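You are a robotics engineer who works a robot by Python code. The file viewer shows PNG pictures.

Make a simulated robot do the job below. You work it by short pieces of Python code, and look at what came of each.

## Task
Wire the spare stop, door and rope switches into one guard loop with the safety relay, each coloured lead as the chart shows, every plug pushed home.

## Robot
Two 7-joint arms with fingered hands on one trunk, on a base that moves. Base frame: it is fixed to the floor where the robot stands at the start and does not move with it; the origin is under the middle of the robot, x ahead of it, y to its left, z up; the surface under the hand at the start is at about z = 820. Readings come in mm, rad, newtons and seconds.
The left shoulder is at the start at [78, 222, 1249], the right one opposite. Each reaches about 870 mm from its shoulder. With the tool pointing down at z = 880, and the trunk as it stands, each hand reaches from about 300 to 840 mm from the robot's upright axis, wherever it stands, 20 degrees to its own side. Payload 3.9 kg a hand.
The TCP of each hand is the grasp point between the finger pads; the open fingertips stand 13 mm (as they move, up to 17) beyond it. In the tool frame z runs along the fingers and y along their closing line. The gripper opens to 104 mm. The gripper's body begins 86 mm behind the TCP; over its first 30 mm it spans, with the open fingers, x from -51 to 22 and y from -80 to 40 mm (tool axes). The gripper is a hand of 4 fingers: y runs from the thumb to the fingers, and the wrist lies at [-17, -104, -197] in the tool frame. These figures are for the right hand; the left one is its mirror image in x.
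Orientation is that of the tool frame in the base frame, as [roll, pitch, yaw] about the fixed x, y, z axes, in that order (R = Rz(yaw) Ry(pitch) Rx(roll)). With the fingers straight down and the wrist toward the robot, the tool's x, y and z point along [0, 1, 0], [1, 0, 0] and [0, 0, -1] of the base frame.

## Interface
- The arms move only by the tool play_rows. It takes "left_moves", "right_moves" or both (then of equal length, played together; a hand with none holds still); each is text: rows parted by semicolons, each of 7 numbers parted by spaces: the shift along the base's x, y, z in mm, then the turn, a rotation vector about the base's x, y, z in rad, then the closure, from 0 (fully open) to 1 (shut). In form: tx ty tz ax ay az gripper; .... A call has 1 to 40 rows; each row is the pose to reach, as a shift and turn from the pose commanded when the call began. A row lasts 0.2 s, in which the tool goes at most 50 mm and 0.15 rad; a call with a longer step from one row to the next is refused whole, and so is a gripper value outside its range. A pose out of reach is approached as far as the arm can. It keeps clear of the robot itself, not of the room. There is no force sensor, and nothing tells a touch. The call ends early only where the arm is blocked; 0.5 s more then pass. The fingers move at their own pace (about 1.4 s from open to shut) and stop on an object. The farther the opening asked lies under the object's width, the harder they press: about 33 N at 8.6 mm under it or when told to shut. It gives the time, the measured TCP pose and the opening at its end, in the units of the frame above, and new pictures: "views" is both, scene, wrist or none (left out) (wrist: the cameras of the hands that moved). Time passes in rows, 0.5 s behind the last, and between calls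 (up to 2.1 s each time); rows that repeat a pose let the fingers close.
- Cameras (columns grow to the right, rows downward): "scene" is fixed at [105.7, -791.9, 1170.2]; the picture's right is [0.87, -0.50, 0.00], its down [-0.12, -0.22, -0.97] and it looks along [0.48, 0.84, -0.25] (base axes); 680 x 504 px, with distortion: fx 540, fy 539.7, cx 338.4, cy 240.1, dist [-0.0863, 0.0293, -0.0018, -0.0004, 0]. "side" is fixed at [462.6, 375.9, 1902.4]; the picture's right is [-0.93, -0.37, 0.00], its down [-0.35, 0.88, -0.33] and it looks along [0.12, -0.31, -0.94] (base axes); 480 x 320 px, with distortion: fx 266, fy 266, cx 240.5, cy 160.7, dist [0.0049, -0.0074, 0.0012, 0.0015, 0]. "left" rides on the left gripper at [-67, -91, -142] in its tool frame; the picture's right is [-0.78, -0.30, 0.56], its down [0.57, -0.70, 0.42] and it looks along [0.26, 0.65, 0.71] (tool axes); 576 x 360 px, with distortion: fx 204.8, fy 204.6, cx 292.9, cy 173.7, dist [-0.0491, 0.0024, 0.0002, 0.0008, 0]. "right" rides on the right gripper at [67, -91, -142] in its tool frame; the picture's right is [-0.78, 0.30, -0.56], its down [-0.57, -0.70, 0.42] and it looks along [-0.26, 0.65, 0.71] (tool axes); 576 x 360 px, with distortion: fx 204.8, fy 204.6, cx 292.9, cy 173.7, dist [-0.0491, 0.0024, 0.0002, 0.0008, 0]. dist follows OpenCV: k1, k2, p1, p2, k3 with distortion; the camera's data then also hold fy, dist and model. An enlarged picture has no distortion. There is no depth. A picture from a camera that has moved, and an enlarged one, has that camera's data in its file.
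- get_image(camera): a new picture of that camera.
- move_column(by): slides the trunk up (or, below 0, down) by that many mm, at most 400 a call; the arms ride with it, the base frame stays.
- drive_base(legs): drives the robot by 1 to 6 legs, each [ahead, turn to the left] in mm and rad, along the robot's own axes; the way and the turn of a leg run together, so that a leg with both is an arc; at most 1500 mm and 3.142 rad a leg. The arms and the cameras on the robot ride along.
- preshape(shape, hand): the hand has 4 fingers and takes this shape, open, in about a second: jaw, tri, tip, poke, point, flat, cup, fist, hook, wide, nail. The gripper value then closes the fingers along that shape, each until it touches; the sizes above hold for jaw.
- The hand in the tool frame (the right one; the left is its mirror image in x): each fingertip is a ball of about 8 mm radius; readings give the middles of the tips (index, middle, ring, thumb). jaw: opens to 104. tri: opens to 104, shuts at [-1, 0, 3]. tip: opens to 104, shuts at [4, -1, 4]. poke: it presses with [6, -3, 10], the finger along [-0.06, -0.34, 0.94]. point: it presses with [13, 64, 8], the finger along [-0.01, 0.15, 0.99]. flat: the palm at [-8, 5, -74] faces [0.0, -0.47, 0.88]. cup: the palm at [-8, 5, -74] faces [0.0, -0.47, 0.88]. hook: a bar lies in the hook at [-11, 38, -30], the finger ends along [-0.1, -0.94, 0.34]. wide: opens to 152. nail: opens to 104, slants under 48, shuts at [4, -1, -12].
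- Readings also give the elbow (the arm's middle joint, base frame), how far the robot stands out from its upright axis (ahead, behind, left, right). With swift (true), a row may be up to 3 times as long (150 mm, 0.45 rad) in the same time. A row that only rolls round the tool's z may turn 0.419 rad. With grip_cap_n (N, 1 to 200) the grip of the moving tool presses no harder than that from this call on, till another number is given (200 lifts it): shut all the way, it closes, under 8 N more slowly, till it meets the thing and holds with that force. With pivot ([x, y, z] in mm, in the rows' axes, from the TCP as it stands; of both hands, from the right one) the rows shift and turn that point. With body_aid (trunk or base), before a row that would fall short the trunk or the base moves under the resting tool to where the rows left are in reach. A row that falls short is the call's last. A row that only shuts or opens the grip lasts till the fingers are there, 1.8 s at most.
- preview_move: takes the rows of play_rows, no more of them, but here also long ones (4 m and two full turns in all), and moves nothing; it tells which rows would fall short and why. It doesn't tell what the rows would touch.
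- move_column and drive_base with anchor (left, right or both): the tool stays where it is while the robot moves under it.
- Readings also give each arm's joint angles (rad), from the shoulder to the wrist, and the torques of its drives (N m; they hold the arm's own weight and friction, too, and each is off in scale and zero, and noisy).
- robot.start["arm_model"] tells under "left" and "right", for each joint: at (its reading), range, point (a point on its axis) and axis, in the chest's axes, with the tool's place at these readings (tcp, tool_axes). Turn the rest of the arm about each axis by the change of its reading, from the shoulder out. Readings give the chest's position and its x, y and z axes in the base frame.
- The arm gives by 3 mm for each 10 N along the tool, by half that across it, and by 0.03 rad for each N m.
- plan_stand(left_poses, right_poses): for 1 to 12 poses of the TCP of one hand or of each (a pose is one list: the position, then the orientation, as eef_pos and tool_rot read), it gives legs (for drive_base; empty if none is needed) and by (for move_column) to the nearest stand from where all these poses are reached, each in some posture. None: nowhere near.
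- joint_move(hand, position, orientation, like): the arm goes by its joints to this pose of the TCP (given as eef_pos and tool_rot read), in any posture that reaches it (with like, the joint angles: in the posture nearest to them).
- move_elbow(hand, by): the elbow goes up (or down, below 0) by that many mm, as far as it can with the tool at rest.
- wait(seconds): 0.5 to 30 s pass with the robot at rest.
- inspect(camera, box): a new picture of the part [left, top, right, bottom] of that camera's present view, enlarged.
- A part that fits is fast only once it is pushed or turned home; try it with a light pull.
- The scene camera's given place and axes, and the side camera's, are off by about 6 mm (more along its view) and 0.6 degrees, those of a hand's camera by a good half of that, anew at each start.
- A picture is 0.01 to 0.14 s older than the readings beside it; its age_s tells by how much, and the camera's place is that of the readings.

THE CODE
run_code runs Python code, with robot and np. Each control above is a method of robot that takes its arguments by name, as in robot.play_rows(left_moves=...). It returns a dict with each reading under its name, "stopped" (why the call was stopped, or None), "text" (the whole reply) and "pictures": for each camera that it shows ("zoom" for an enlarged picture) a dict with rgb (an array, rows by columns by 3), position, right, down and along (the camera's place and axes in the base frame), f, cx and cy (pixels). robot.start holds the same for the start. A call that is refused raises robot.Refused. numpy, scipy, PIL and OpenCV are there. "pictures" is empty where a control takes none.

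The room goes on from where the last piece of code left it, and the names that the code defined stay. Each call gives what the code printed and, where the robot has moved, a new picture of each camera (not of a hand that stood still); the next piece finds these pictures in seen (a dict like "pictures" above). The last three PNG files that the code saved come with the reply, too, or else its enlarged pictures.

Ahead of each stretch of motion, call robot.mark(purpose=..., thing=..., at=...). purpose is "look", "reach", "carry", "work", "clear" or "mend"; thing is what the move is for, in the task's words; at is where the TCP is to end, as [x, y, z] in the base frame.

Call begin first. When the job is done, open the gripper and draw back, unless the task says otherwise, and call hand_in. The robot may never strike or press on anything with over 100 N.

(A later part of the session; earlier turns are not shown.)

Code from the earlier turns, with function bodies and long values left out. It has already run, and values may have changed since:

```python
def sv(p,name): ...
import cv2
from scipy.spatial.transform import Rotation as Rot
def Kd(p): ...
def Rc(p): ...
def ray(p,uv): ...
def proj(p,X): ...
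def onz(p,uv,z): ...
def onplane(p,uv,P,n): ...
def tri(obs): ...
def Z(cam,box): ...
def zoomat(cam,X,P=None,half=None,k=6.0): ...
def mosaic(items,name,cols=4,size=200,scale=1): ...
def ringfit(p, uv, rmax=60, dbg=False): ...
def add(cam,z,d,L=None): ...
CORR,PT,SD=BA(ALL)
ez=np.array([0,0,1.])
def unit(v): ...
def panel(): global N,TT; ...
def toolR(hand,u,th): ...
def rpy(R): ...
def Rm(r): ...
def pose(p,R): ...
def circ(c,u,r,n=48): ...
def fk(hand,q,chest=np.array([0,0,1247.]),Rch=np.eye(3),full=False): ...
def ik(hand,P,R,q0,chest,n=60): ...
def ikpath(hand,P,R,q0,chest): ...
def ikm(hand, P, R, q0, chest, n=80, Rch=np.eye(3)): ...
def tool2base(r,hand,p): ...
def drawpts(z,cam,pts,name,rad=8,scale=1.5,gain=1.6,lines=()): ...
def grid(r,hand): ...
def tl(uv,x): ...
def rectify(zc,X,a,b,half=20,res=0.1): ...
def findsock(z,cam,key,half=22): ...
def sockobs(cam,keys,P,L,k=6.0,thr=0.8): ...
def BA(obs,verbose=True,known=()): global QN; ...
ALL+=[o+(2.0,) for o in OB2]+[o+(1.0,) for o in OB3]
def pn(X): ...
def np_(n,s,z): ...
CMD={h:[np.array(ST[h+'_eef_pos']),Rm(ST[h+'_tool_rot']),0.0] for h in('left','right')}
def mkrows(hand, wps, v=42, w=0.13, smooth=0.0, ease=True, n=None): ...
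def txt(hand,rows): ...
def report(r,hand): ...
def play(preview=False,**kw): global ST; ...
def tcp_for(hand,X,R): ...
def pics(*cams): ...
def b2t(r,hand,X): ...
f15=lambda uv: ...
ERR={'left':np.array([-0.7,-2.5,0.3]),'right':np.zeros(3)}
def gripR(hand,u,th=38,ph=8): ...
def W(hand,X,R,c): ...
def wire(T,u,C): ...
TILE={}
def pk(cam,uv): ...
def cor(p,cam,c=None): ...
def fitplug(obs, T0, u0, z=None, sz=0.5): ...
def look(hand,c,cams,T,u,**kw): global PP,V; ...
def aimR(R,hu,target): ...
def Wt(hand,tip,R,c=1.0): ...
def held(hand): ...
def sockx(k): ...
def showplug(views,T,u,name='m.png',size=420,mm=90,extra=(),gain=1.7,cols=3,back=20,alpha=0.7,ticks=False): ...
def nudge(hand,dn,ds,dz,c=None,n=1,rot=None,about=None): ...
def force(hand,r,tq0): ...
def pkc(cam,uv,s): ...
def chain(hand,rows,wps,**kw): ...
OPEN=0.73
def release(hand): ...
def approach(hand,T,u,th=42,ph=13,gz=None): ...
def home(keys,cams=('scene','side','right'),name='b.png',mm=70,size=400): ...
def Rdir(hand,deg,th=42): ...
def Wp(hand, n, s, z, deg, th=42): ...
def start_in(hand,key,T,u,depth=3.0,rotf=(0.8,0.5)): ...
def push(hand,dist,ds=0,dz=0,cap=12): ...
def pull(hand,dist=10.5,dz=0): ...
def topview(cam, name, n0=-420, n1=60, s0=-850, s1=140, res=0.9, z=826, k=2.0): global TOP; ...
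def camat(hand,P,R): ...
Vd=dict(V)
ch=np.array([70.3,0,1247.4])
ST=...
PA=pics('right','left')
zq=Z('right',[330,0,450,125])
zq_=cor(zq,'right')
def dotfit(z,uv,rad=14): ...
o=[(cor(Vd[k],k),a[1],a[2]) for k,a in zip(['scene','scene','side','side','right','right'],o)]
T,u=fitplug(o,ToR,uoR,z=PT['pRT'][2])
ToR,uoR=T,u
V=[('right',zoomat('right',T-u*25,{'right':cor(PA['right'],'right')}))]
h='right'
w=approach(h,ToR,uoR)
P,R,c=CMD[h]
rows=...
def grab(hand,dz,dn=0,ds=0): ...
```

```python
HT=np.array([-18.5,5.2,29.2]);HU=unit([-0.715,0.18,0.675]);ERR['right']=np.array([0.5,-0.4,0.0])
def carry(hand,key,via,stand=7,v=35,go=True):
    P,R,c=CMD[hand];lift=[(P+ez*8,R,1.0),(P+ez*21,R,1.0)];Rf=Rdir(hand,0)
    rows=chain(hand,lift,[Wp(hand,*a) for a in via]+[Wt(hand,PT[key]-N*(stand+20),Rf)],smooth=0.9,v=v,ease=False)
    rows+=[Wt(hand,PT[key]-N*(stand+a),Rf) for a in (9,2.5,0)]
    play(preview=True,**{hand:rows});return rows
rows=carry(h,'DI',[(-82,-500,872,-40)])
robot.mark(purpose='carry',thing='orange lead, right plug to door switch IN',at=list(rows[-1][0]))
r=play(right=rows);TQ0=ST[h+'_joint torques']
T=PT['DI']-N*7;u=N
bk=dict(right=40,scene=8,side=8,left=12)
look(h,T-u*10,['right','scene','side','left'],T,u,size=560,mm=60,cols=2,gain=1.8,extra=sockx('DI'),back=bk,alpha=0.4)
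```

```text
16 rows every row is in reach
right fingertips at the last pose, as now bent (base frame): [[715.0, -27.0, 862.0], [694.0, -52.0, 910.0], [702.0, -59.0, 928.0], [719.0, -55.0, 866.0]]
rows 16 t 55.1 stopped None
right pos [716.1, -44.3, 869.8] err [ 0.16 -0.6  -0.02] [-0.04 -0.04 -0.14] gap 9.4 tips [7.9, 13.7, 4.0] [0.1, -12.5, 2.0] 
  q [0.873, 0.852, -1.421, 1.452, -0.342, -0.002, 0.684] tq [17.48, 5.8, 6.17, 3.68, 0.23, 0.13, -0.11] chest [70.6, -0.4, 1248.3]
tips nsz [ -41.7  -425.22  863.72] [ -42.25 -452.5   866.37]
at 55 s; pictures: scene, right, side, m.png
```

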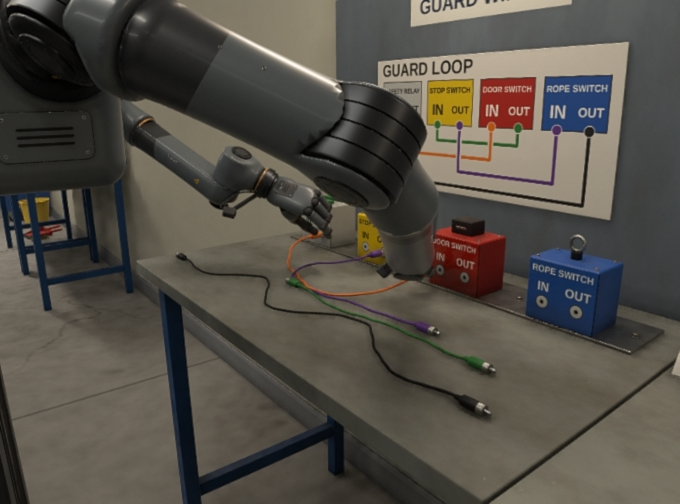

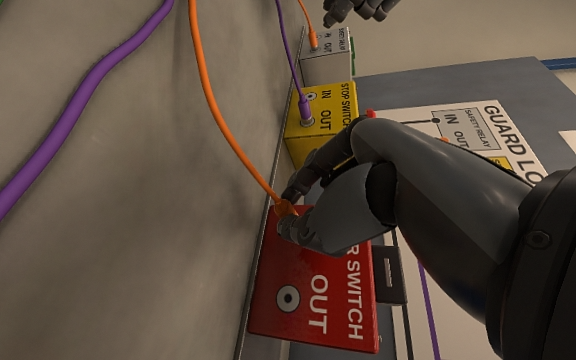

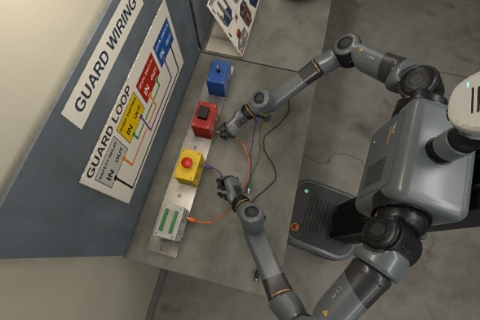

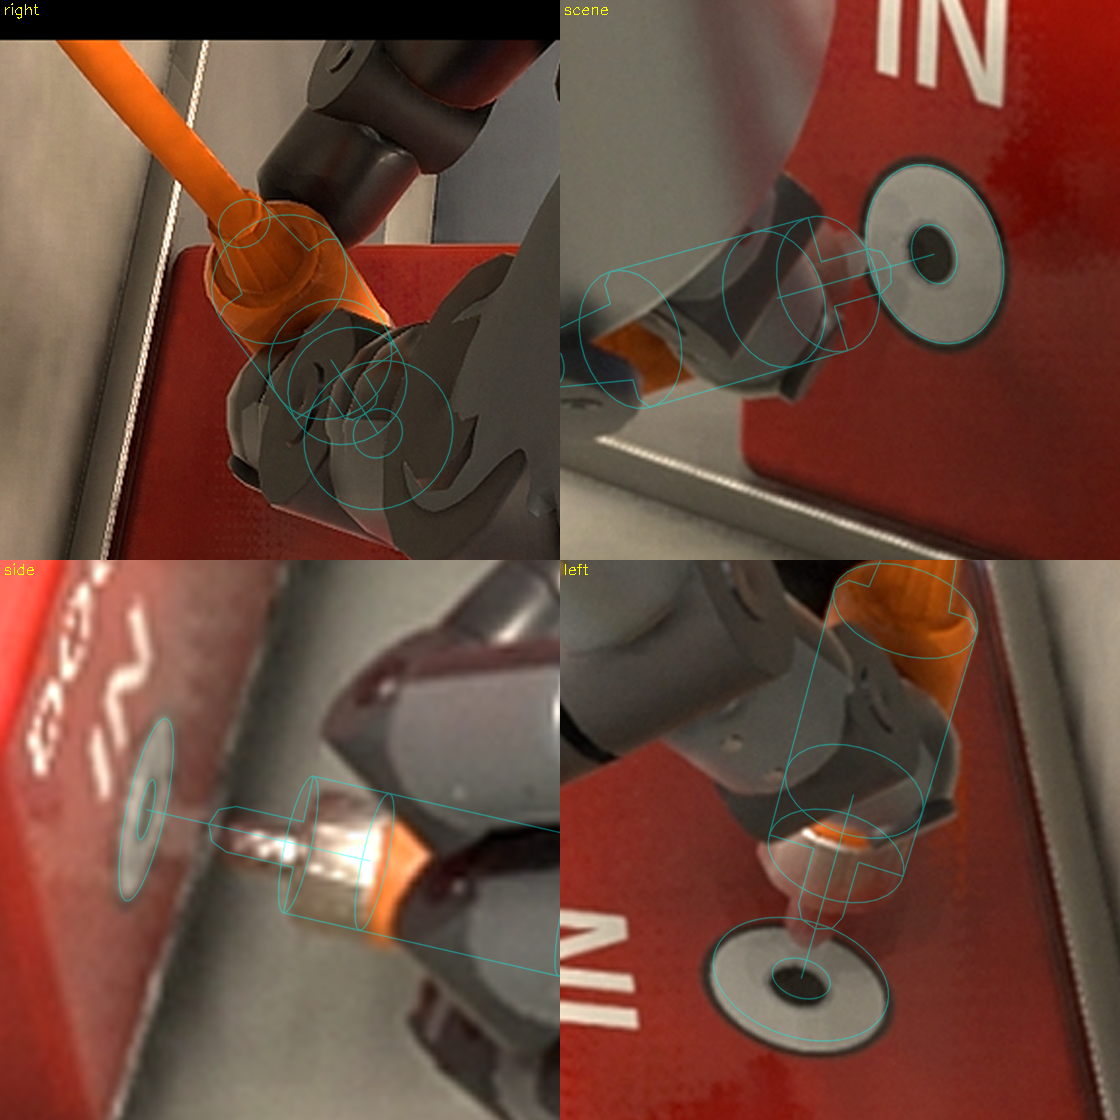

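```python
def reloc(**kw):
    for cam,keys in kw.items(): sockobs(cam,keys,PP,ALL,k=5,thr=0.85)
    BA(ALL,False)
    global Vd;Vd=dict(V)
reloc(left=['DI','DO','PI','PO'],right=['DO','SI','RI'])
o=[pkc('side',(239,843),51.5),pkc('side',(385,880),35.5),pkc('left',(812,926),51.5),pkc('scene',(862,266),51.5),pkc('right',(237,216),0.5),pkc('right',(272,256),12)]
T,u=fitplug(o,T,u);print(pn(T)-pn(PT['DI']),np.degrees(u@TT),np.degrees(u[2]))
showplug(V,T,u,size=480,mm=50,cols=2,gain=2.0,extra=sockx('DI'),back=bk,alpha=0.35)
```

```text
left DI 0.9 [-1.66 -0.69]
left DO 0.2 [-5.41 -0.1 ]
left PI 0.31 [-2.33 -0.04]
left PO 0.7 [-2.57 -0.33]
right DO 0.93 [1.04 0.91]
right SI 0.87 [1.68 0.54]
right RI 0.56 [2.48 0.26]
fit res mm [0.28, 0.69, 0.65, 0.66, 0.52, 0.6]
[-8.15  1.65  0.52] -0.28219747192832756 0.12681424942998906
at 55 s; pictures: m.png
```

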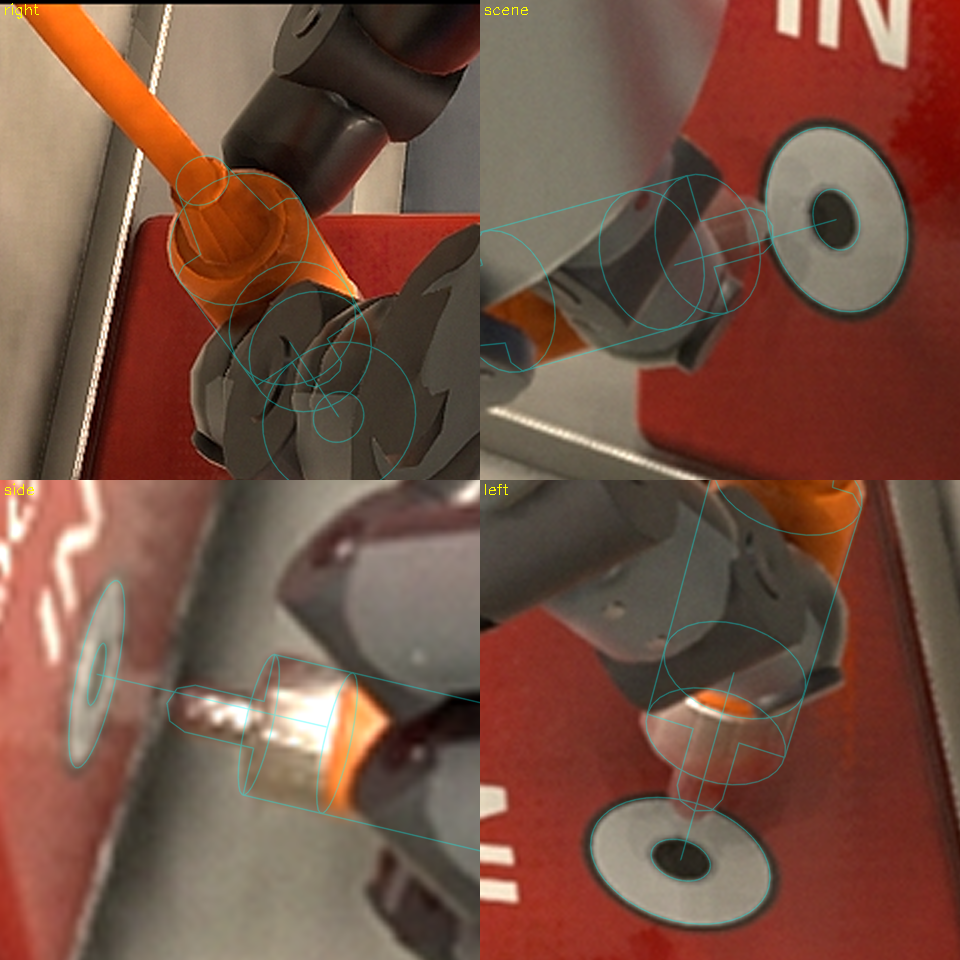

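```python
def enter(hand,key,T,gain=0.65,depth=2.5,cams=None):
    d=pn(T)-pn(PT[key]);P,R,c=CMD[hand];p=P-(TT*d[1]+ez*d[2])*gain;q0=ST[hand+'_joint angles']
    rows=[(p+N*(a-d[0]),R,1.0) for a in (max(d[0],-4.0),-0.5,depth)]
    r=play(**{hand:rows});print('force',force(hand,ST,TQ0))
    a=fk(hand,q0,ch)[0];b=fk(hand,ST[hand+'_joint angles'],ch)[0];e=np.array([(b-a)@N,(b-a)@TT,(b-a)[2]]);print('moved',e,'tip should be',d+e)
robot.mark(purpose='work',thing='orange lead, right plug into door switch IN',at=list(CMD[h][0]+N*18))
enter(h,'DI',T)
T=PT['DI']+N*2.5;u=N
look(h,T-u*10,['right','scene','side','left'],T,u,size=480,mm=50,cols=2,gain=2.0,extra=sockx('DI'),back=bk,alpha=0.35)
```

```text
rows 3 t 56.1 stopped None
right pos [726.6, -44.2, 869.4] err [-0.04 -0.89 -0.08] [-0.01  0.07 -0.14] gap 9.2 tips [7.9, 13.7, 4.0] [0.1, -12.5, 2.0] 
  q [0.887, 0.831, -1.422, 1.412, -0.33, 0.019, 0.681] tq [17.36, 5.47, 6.07, 3.41, 0.15, 0.09, -0.13] chest [70.6, -0.5, 1248.3]
force [ 1.35  0.68 -1.17]
moved [9.25 0.21 0.63] tip should be [1.09 1.86 1.15]
tips nsz [ -31.58 -426.49  863.33] [ -32.15 -453.77  865.96]
at 56 s; pictures: scene, right, side, m.png
```

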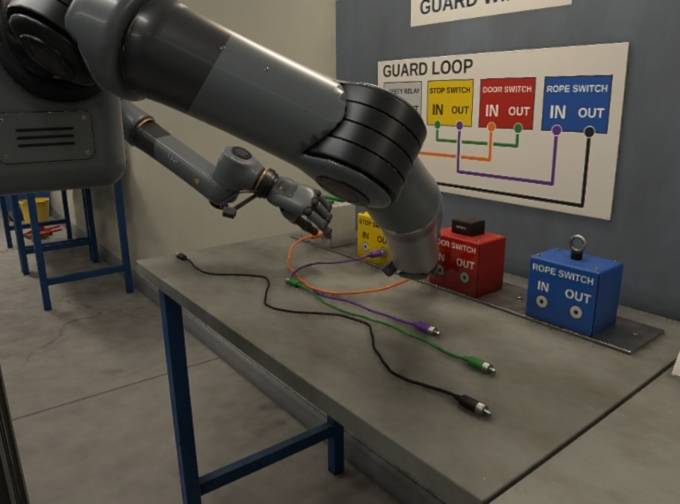

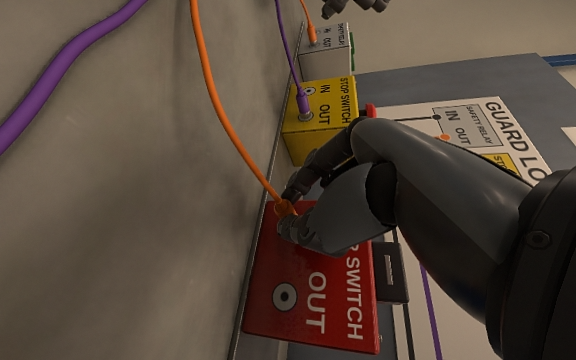

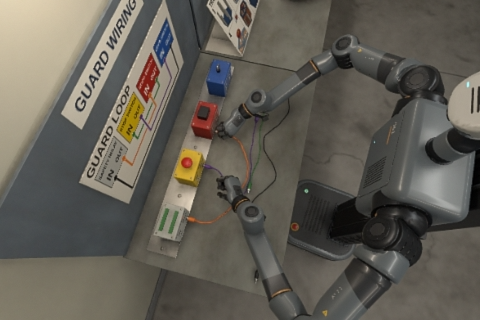

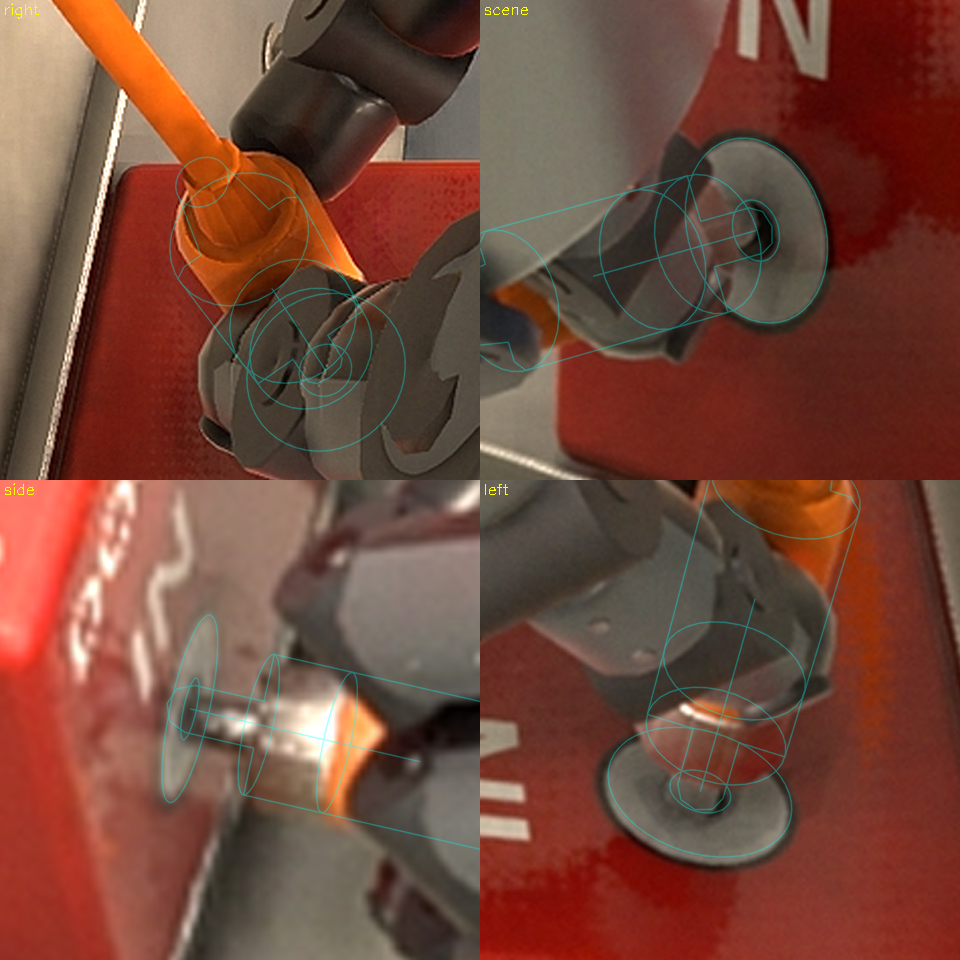

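```python
def push(hand,dist,ds=0,dz=0,cap=12):
    P,R,c=CMD[hand];n=int(np.ceil((dist-1.5)/4.0));p=P+TT*ds+ez*dz
    rows=[(p+N*a,R,1.0) for a in np.linspace(1.5,dist,n+1)]
    r=play(**{hand:rows},grip_cap_n=cap);print('force',force(hand,ST,TQ0))
push(h,17,-1.3,-1.1)
T=PT['DI']+N*10;u=N;bh=dict(right=40,scene=25,side=20,left=25)
look(h,T-u*25,['right','scene','side','left'],T,u,size=480,mm=60,cols=2,gain=2.0,back=bh,alpha=0.35,extra=sockx('DI')[1:2])
```

```text
rows 5 t 57.4 stopped None
right pos [736.5, -42.5, 868.7] err [-7.16 -0.22  0.32] [-0.09  0.38  0.26] gap 9.8 tips [8.3, 12.0, 4.3] [0.1, -12.5, 2.0] 
  q [0.909, 0.798, -1.431, 1.344, -0.312, 0.056, 0.679] tq [23.69, 6.7, 8.36, -0.97, 0.5, -0.97, -0.47] chest [67.6, -1.3, 1247.3]
force [14.19  1.52 -1.33]
tips nsz [ -22.07 -427.73  861.89] [ -22.04 -453.45  865.27]
at 57 s; pictures: scene, right, side, m.png
```

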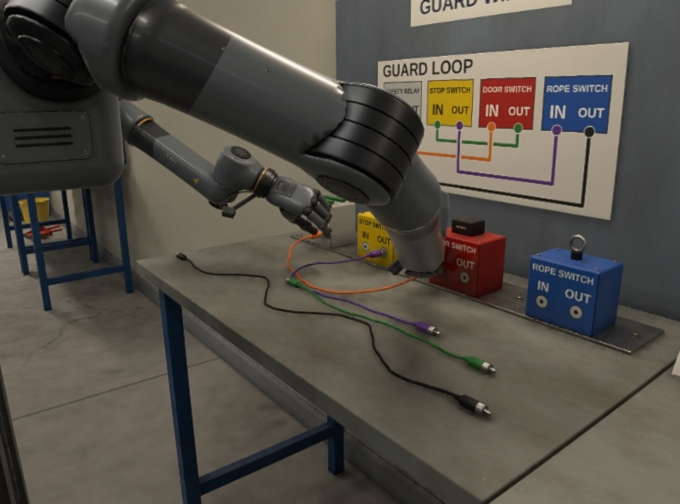

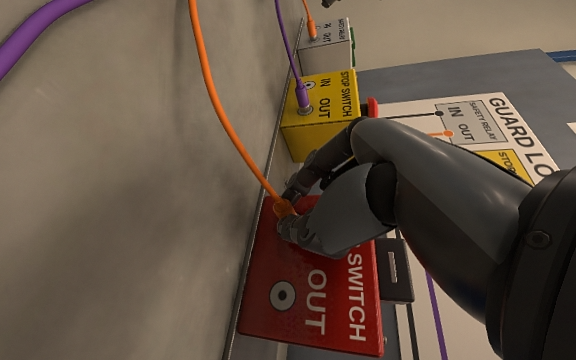

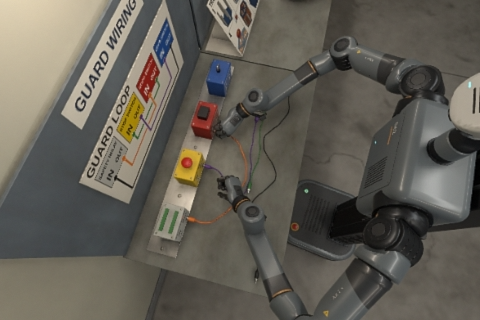

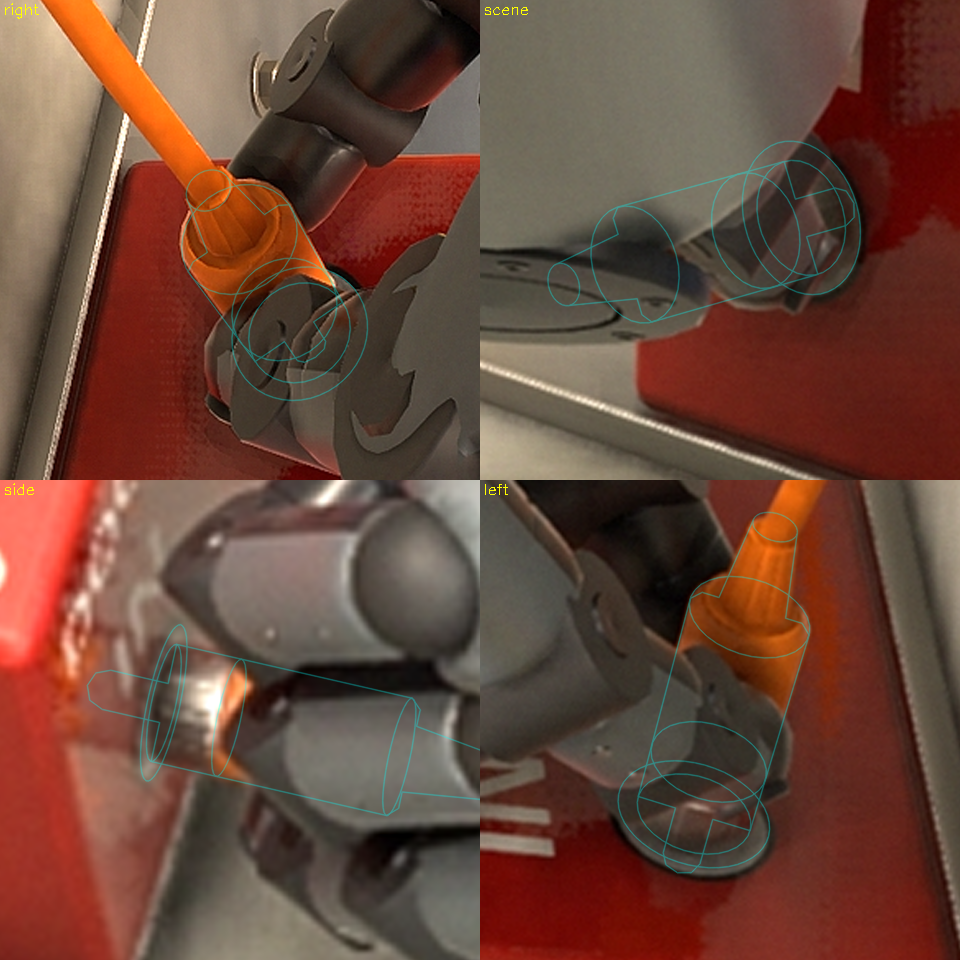

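```python
robot.mark(purpose='work',thing='orange lead, right plug: light pull test',at=list(CMD[h][0]-N*11.5))
pull(h,11.5)
look(h,T-u*25,['right','side','left'],T,u,size=420,mm=60,cols=3,gain=2.0,back=bh,alpha=0.35,name='a.png',extra=sockx('DI')[1:2])
T=PT['pRT'].copy();u=unit(T-PT['pRE'])
look(h,T-u*25,['scene','side','left'],T,u,size=480,mm=90,cols=3,gain=1.8,back=27,alpha=0.35)
```

```text
rows 2 t 58.3 stopped None
right pos [734.3, -43.4, 867.2] err [ 2.04  0.45 -1.18] [-0.05 -0.1  -0.2 ] gap 7.1 tips [8.9, 13.6, 4.5] [-2.4, -10.2, 2.6] 
  q [0.89, 0.815, -1.417, 1.375, -0.323, 0.038, 0.672] tq [16.42, 5.63, 5.75, 4.05, 0.16, 0.25, -0.11] chest [71.1, -0.2, 1247.5]
force [-1.37 -0.08 -0.52]
tips nsz [ -24.21 -426.62  860.07] [ -21.8  -452.4   865.32]
tips nsz [ -24.21 -426.62  860.07] [ -21.8  -452.4   865.32]
at 58 s; pictures: scene, side, a.png, m.png
```

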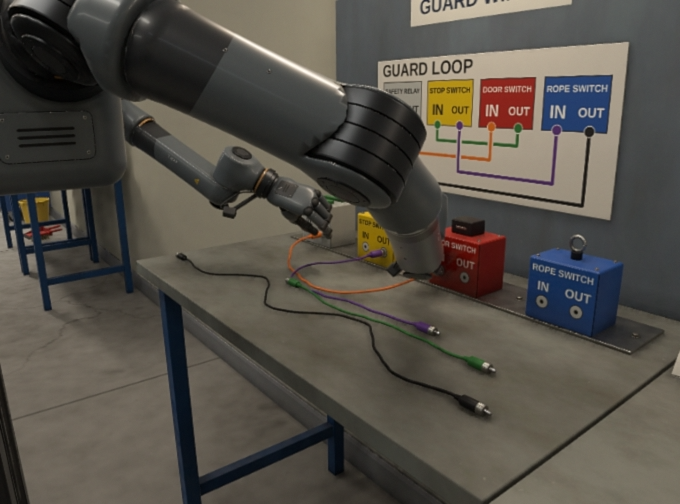

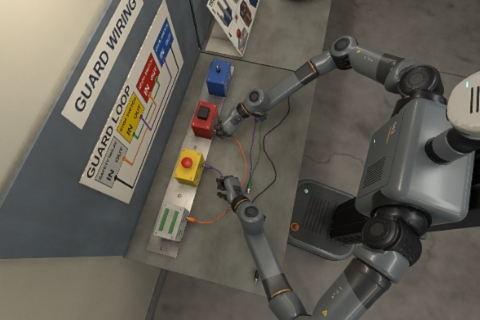

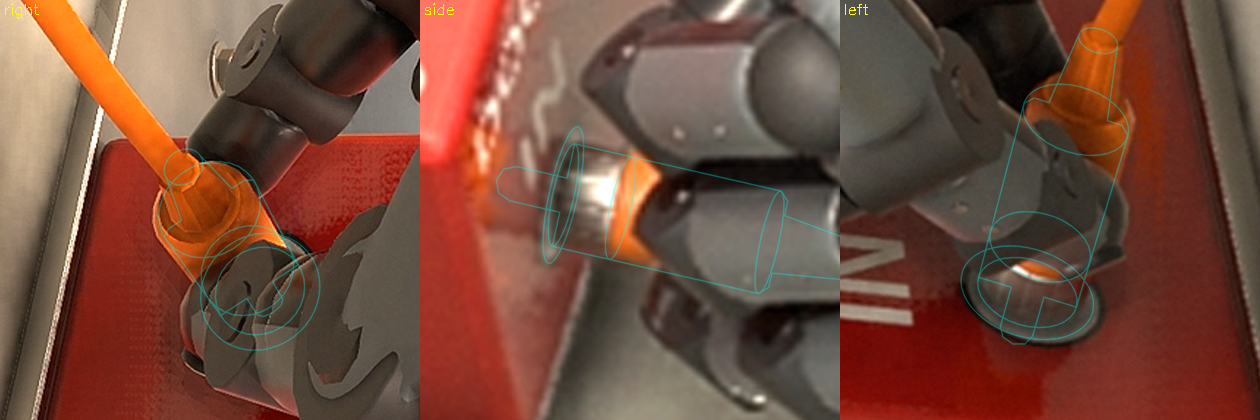

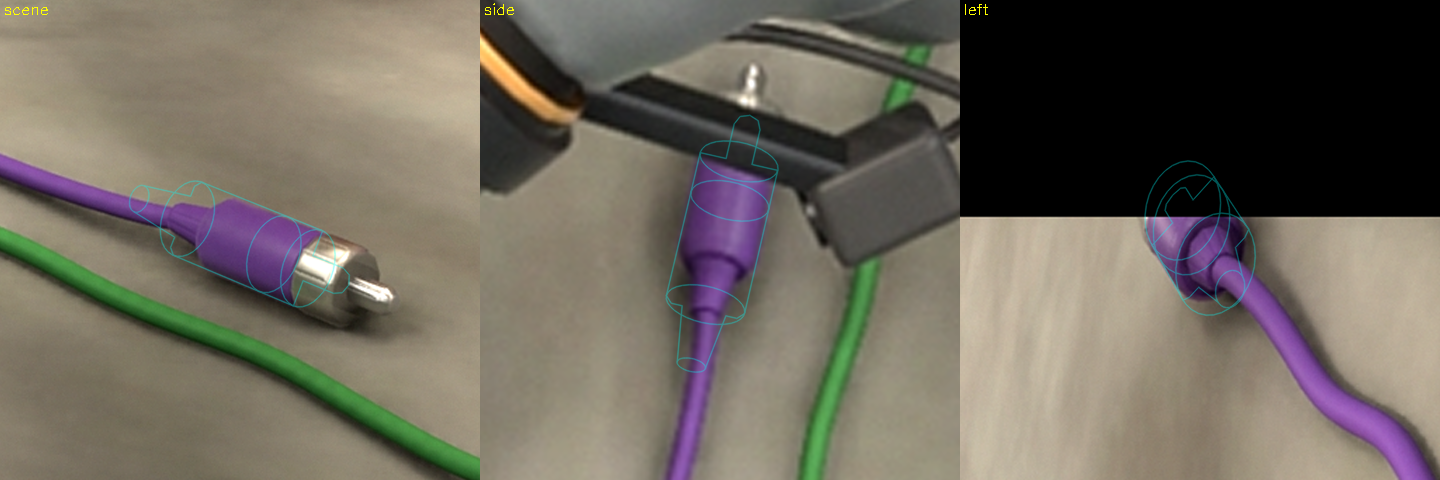

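```python
Vd=dict(V)
o=[pkc('scene',(382,297),51.5),pkc('scene',(172,215),0.5),pkc('side',(753,76),51.5),pkc('side',(706,319),0.5),pkc('left',(1224,268),0.5)]
T,u=fitplug(o,T,u,z=828.7);print(pn(T),np.degrees(u@N),u)
def leave(hand,thing,back=28):
    P,R,c=CMD[hand];rows=release(hand)+[(P-N*10+ez*11,R,OPEN),(P-N*back+ez*back,R,OPEN)]
    robot.mark(purpose='clear',thing=thing,at=list(rows[-1][0]));return play(**{hand:rows})
def goto_plug(hand,T,u,thing,dn=0,hover=2.0,th=42,ph=13,via=()):
    w=approach(hand,T,u,th,ph);p=w[0]+N*dn
    rows=chain(hand,[],list(via)+[(p+ez*45,w[1],OPEN)],ease=False,smooth=0.8)+[(p+ez*a,w[1],OPEN) for a in(22,8,hover)]
    pr=robot.preview_move(**{hand+'_moves':txt(hand,rows)})['text'];print(len(rows),pr.split('\n')[0])
    if 'every row' not in pr: print(pr);return None
    robot.mark(purpose='reach',thing=thing,at=list(p));return play(**{hand:rows})
leave(h,'orange lead, right plug')
ERR['right']=np.array([0.5,-0.5,0.6])
r=goto_plug(h,T,u,'purple lead, right plug',dn=1.5)
look(h,T-u*30,['right','scene','left'],T,u,size=480,mm=80,gain=2.0,alpha=0.35,back=28,name='a.png')
tile_keep=dict(TILE);home(['DI'],cams=('scene','side','left','right'));TILE.update(tile_keep)
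```

```text
fit res mm [0.12, 0.44, 0.71, 0.08, 0.67]
[-165.07 -590.19  828.62] 2.920008563198587 [ 0.19 -0.98  0.01]
rows 4 t 60.7 stopped None
right pos [701.6, -47.2, 896.1] err [-2.93  0.47 -0.28] [ 0.03  0.06 -0.27] gap 27.8 tips [8.6, 21.3, 5.3] [0.3, -23.0, 3.1] 
  q [0.93, 0.948, -1.473, 1.587, -0.325, -0.049, 0.728] tq [17.08, 5.87, 5.84, 3.26, 0.21, 0.14, -0.1] chest [71.0, -0.2, 1247.5]
15 every row is in reach
rows 15 t 64.2 stopped None
right pos [608.3, -175.0, 834.6] err [-1.03  1.99  0.19] [-0.15  0.07 -0.19] gap 27.9 tips [8.6, 21.3, 5.3] [-1.8, -21.8, 1.8] 
  q [0.682, 0.677, -1.417, 1.717, -0.136, -1.679, 1.213] tq [11.51, 2.19, 3.96, 5.52, -0.51, 0.2, 0.04] chest [70.3, -0.9, 1245.9]
tips nsz [-143.48 -554.88  828.22] [-187.86 -554.97  831.19]
at 64 s; pictures: scene, right, side, a.png, b.png
```

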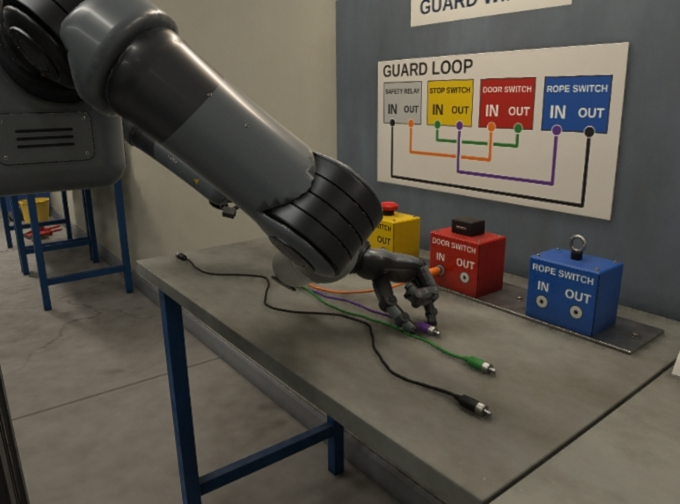

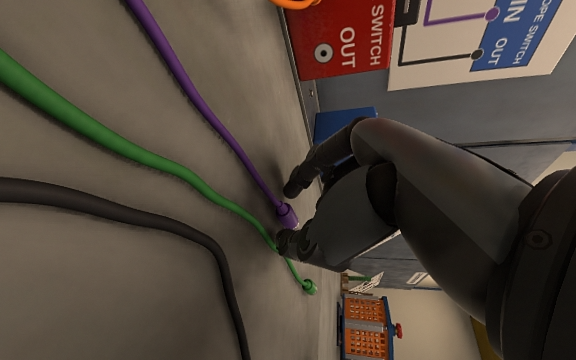

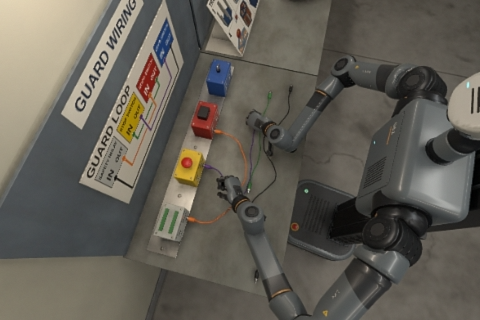

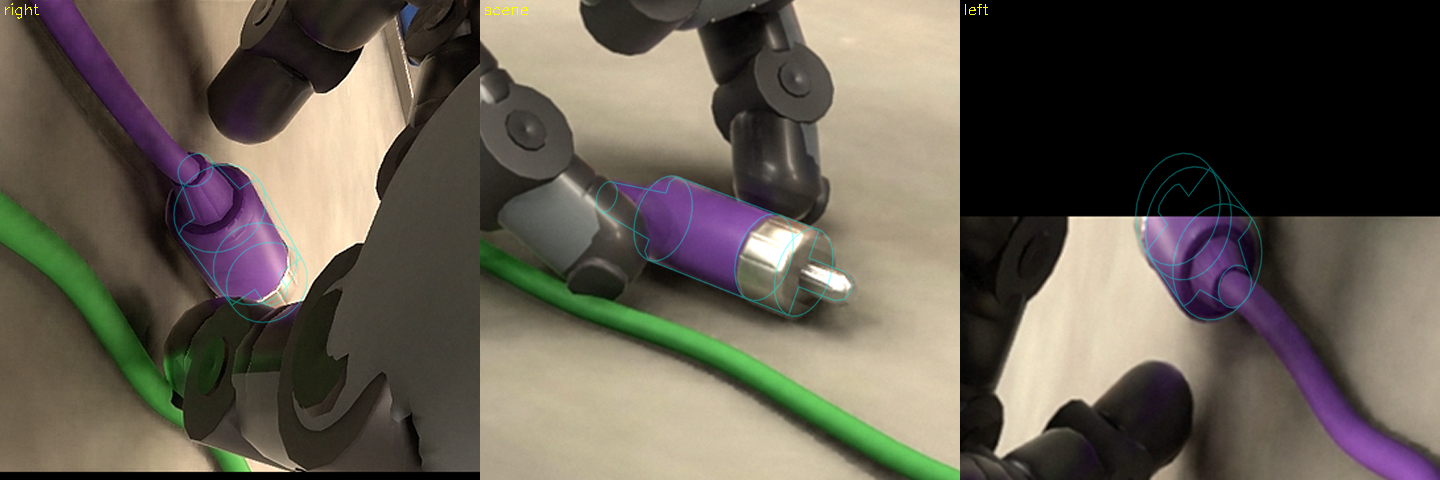

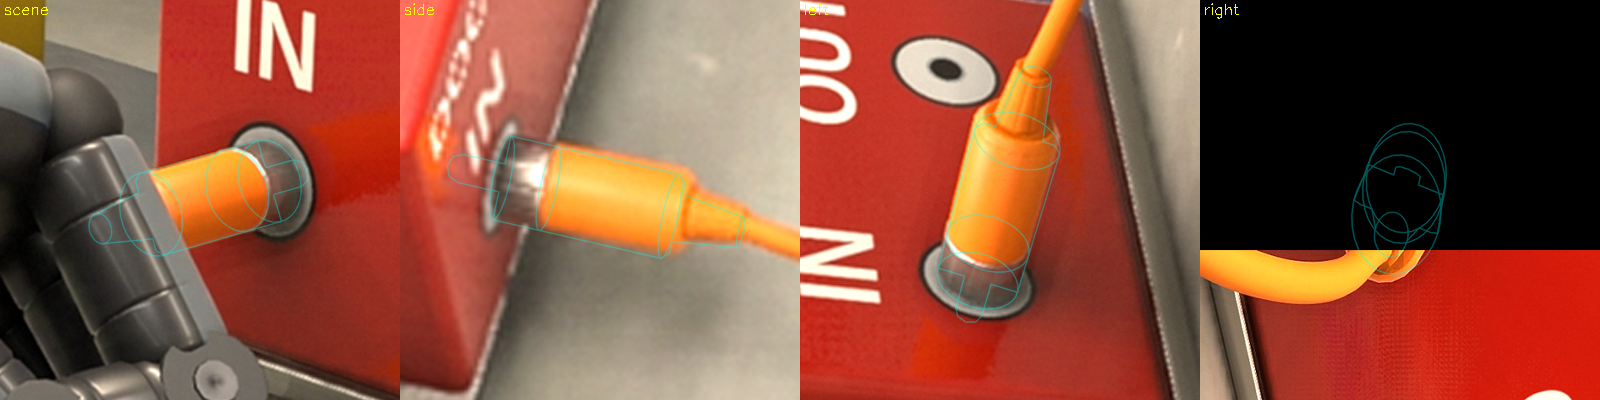

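```python
P,R,c=CMD[h];G=T-u*33.5;tq=ST[h+'_joint torques']
Q=Rot.from_rotvec(TT*-0.04).as_matrix()
print('thumb dz',(Q@(-N*22))[2])
p=G+Q@(P-G)+N*1.5-TT*1.5
r=play(right=[(p,Q@R,0.77),(p-ez*1.8,Q@R,0.77),(p-ez*1.8,Q@R,1.0)],grip_cap_n=8);print(force(h,ST,tq))
print('nominal',b2t(ST,h,T),u@Rm(ST[h+'_tool_rot']))
look(h,T-u*30,['right','scene','left'],T,u,size=480,mm=70,gain=2.0,alpha=0.4,back=28)
```

```text
thumb dz -0.8797653521059517
rows 3 t 65.5 stopped None
right pos [610.7, -175.4, 834.9] err [-0.08  2.9   2.24] [ 0.29 -0.23 -0.17] gap 10.3 tips [8.3, 13.4, 5.5] [-0.8, -13.6, 3.2] 
  q [0.672, 0.686, -1.422, 1.717, -0.173, -1.665, 1.251] tq [9.35, 3.29, 2.75, 5.02, 0.44, 0.14, -0.09] chest [68.6, 0.1, 1247.1]
[-1.49 -1.62 -3.54]
nominal [-21.6    1.76  27.47] [-0.73  0.17  0.66]
tips nsz [-148.63 -554.96  828.09] [-177.06 -556.86  830.4 ]
at 66 s; pictures: scene, right, side, m.png
```

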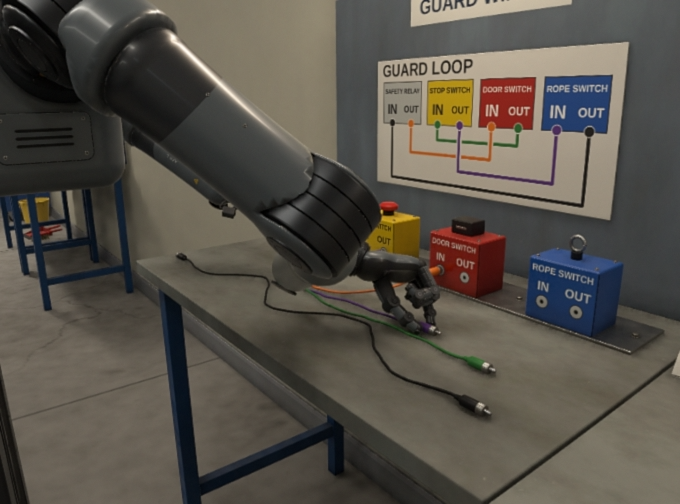

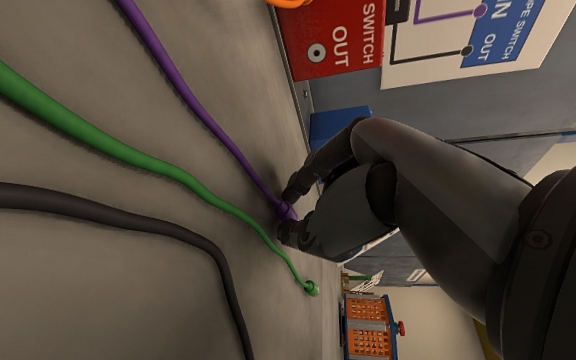

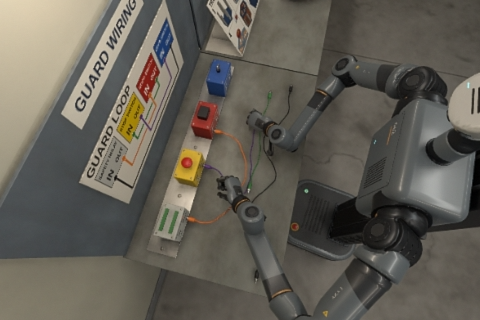

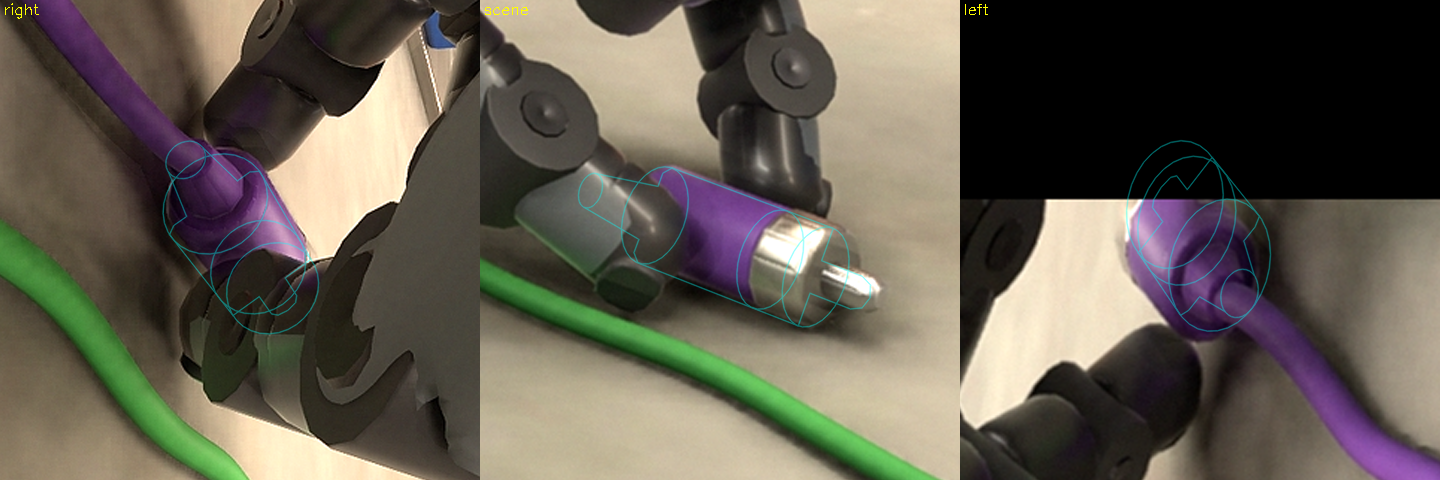

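```python
HT=np.array([-19.3,6.3,29.0]);ERR['right']=np.array([0.3,-0.4,0.0])
rows=carry(h,'PI',[(-125,-620,875,-45)],stand=8)
robot.mark(purpose='carry',thing='purple lead, right plug to rope switch IN',at=list(rows[-1][0]))
r=play(right=rows);TQ0=ST[h+'_joint torques']
T=PT['PI']-N*8;u=N
bk=dict(right=40,scene=8,side=8,left=12)
PP=pics('right','left');sockobs('left',['DO','PI','PO'],PP,ALL,k=6,thr=0.85);sockobs('right',['DO','PO','SI'],PP,ALL,k=4,thr=0.85);BA(ALL,False)
look(h,T-u*10,['right','scene','side','left'],T,u,size=560,mm=60,cols=2,gain=1.8,extra=sockx('PI'),back=bk,alpha=0.4);Vd=dict(V)
```

```text
17 rows every row is in reach
right fingertips at the last pose, as now bent (base frame): [[743.0, -247.0, 862.0], [722.0, -272.0, 909.0], [731.0, -278.0, 927.0], [747.0, -276.0, 865.0]]
rows 17 t 69.3 stopped None
right pos [743.6, -262.5, 868.4] err [-1.35  0.23 -0.44] [ 0.07  0.05 -0.26] gap 9.3 tips [8.0, 12.6, 4.4] [-1.2, -13.4, 2.7] 
  q [0.492, 0.895, -0.728, 1.082, -0.815, 0.668, 0.745] tq [15.67, 11.13, 5.07, 6.05, 1.06, -0.02, -0.07] chest [70.8, -0.5, 1249.1]
left DO 0.98 [-2.03 -0.42]
left PI 0.91 [-2.67 -0.28]
left PO 0.46 [-2.93 -1.23]
right DO 0.95 [-1.4   0.62]
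right PO 0.93 [-0.29  0.22]
right SI 0.45 [-2.91  0.62]
tips nsz [ -44.3  -646.04  861.83] [ -43.66 -673.46  865.14]
at 69 s; pictures: scene, right, side, m.png
```

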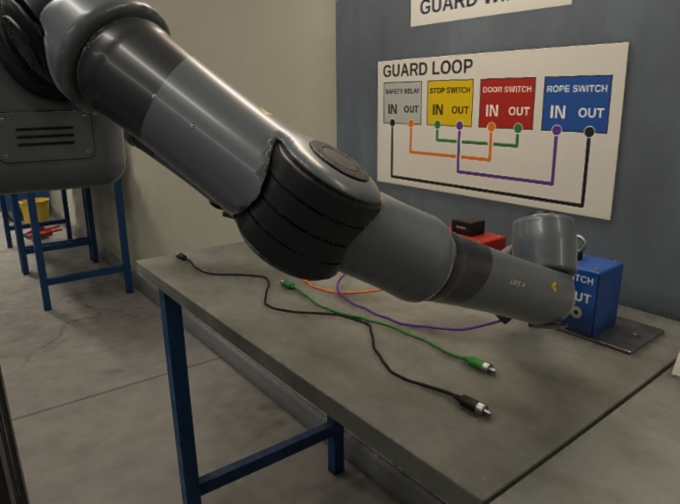

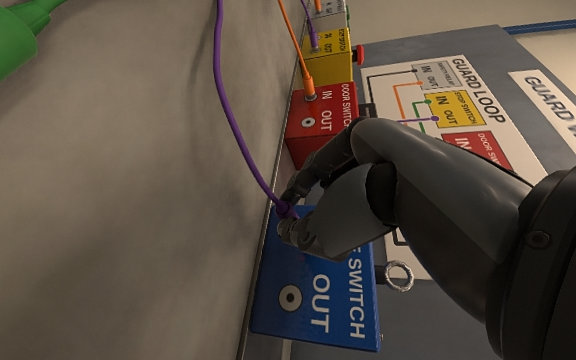

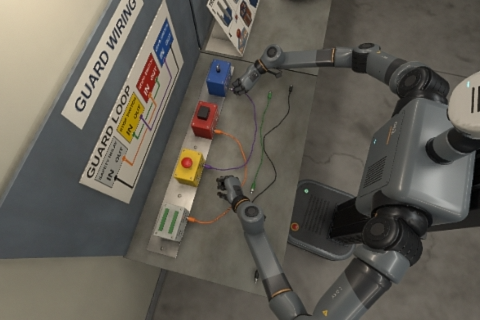

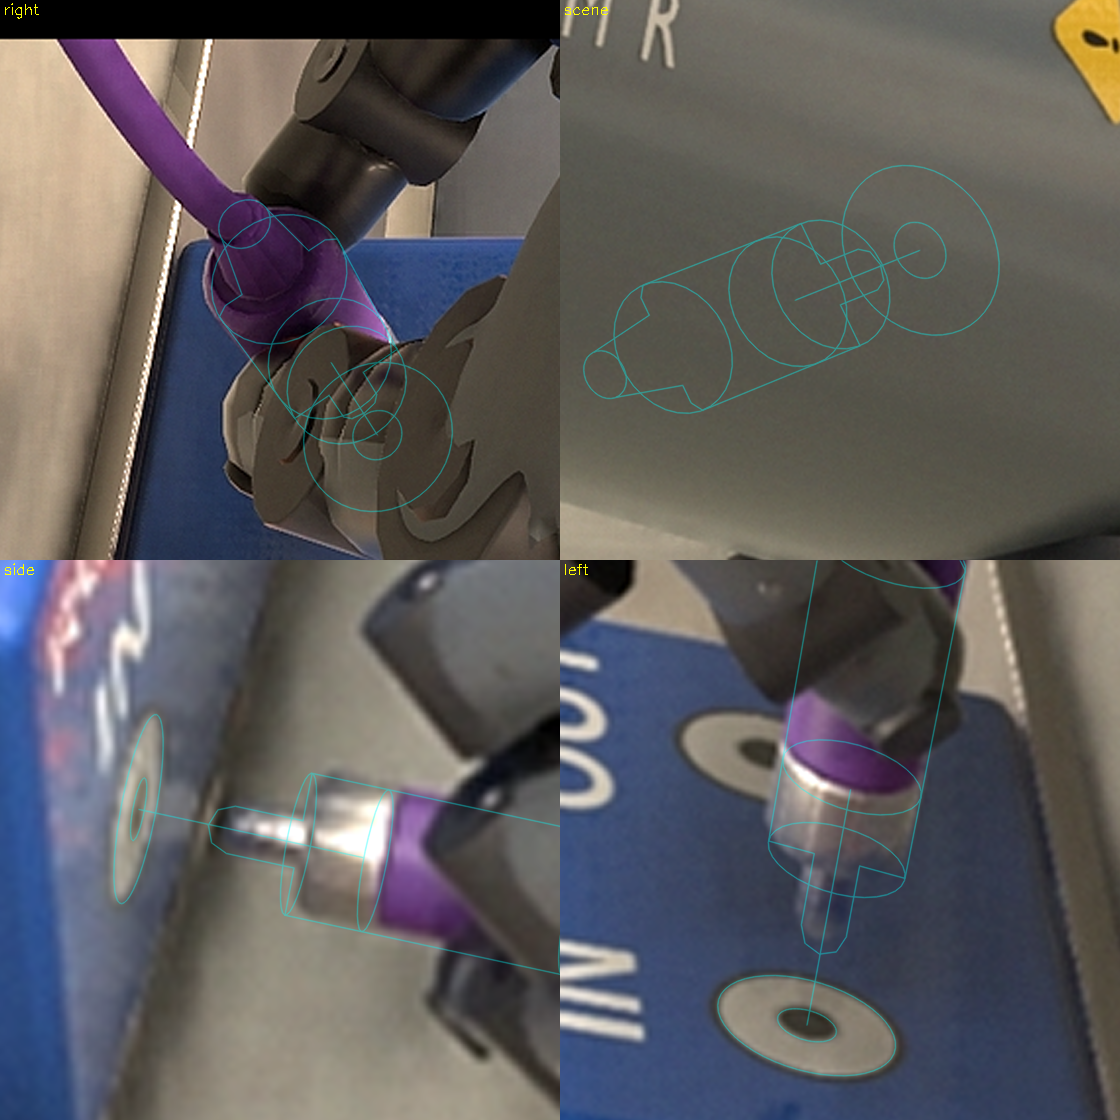

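```python
o=[pkc('side',(246,829),51.5),pkc('side',(389,859),35.5),pkc('left',(824,916),51.5),pkc('left',(850,765),35.5),pkc('right',(235,222),0.5),pkc('right',(265,260),12)]
T,u=fitplug(o,T,u);print(pn(T)-pn(PT['PI']),np.degrees(u@TT),np.degrees(u[2]))
showplug([v for v in V if v[0]!='scene'],T,u,size=480,mm=50,cols=3,gain=2.0,extra=sockx('PI'),back=bk,alpha=0.35)
```

```text
fit res mm [0.23, 0.31, 0.25, 0.47, 0.48, 0.76]
[-9.28  0.06  0.6 ] 0.005770570550866486 1.1621253324443475
at 69 s; pictures: m.png
```

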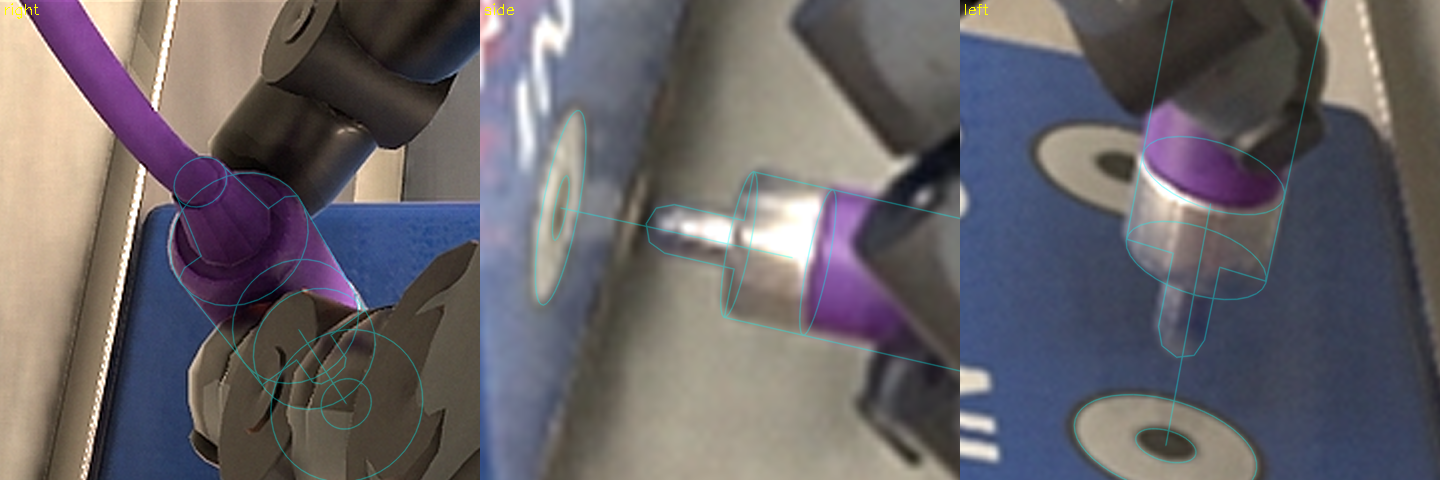

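```python
robot.mark(purpose='work',thing='purple lead, right plug into rope switch IN',at=list(CMD[h][0]+N*19))
enter(h,'PI',T,gain=1.0,depth=3.0)
T=PT['PI']+N*2.5;u=N
look(h,T-u*10,['right','side','left'],T,u,size=480,mm=50,cols=3,gain=2.0,extra=sockx('PI'),back=bk,alpha=0.35)
```

```text
rows 3 t 70.4 stopped None
right pos [756.9, -262.0, 867.7] err [-0.22 -0.87 -0.54] [ 0.01  0.18 -0.28] gap 7.9 tips [7.4, 12.4, 5.2] [-0.1, -12.7, 2.3] 
  q [0.532, 0.867, -0.74, 1.023, -0.812, 0.686, 0.737] tq [17.28, 11.67, 5.36, 5.52, 1.12, -0.24, -0.13] chest [70.3, -0.3, 1249.1]
force [ 1.43 -0.61  0.73]
moved [11.79 -0.2   0.9 ] tip should be [ 2.51 -0.13  1.5 ]
tips nsz [ -30.14 -647.7   860.89] [ -31.36 -673.83  864.13]
at 70 s; pictures: scene, right, side, m.png
```

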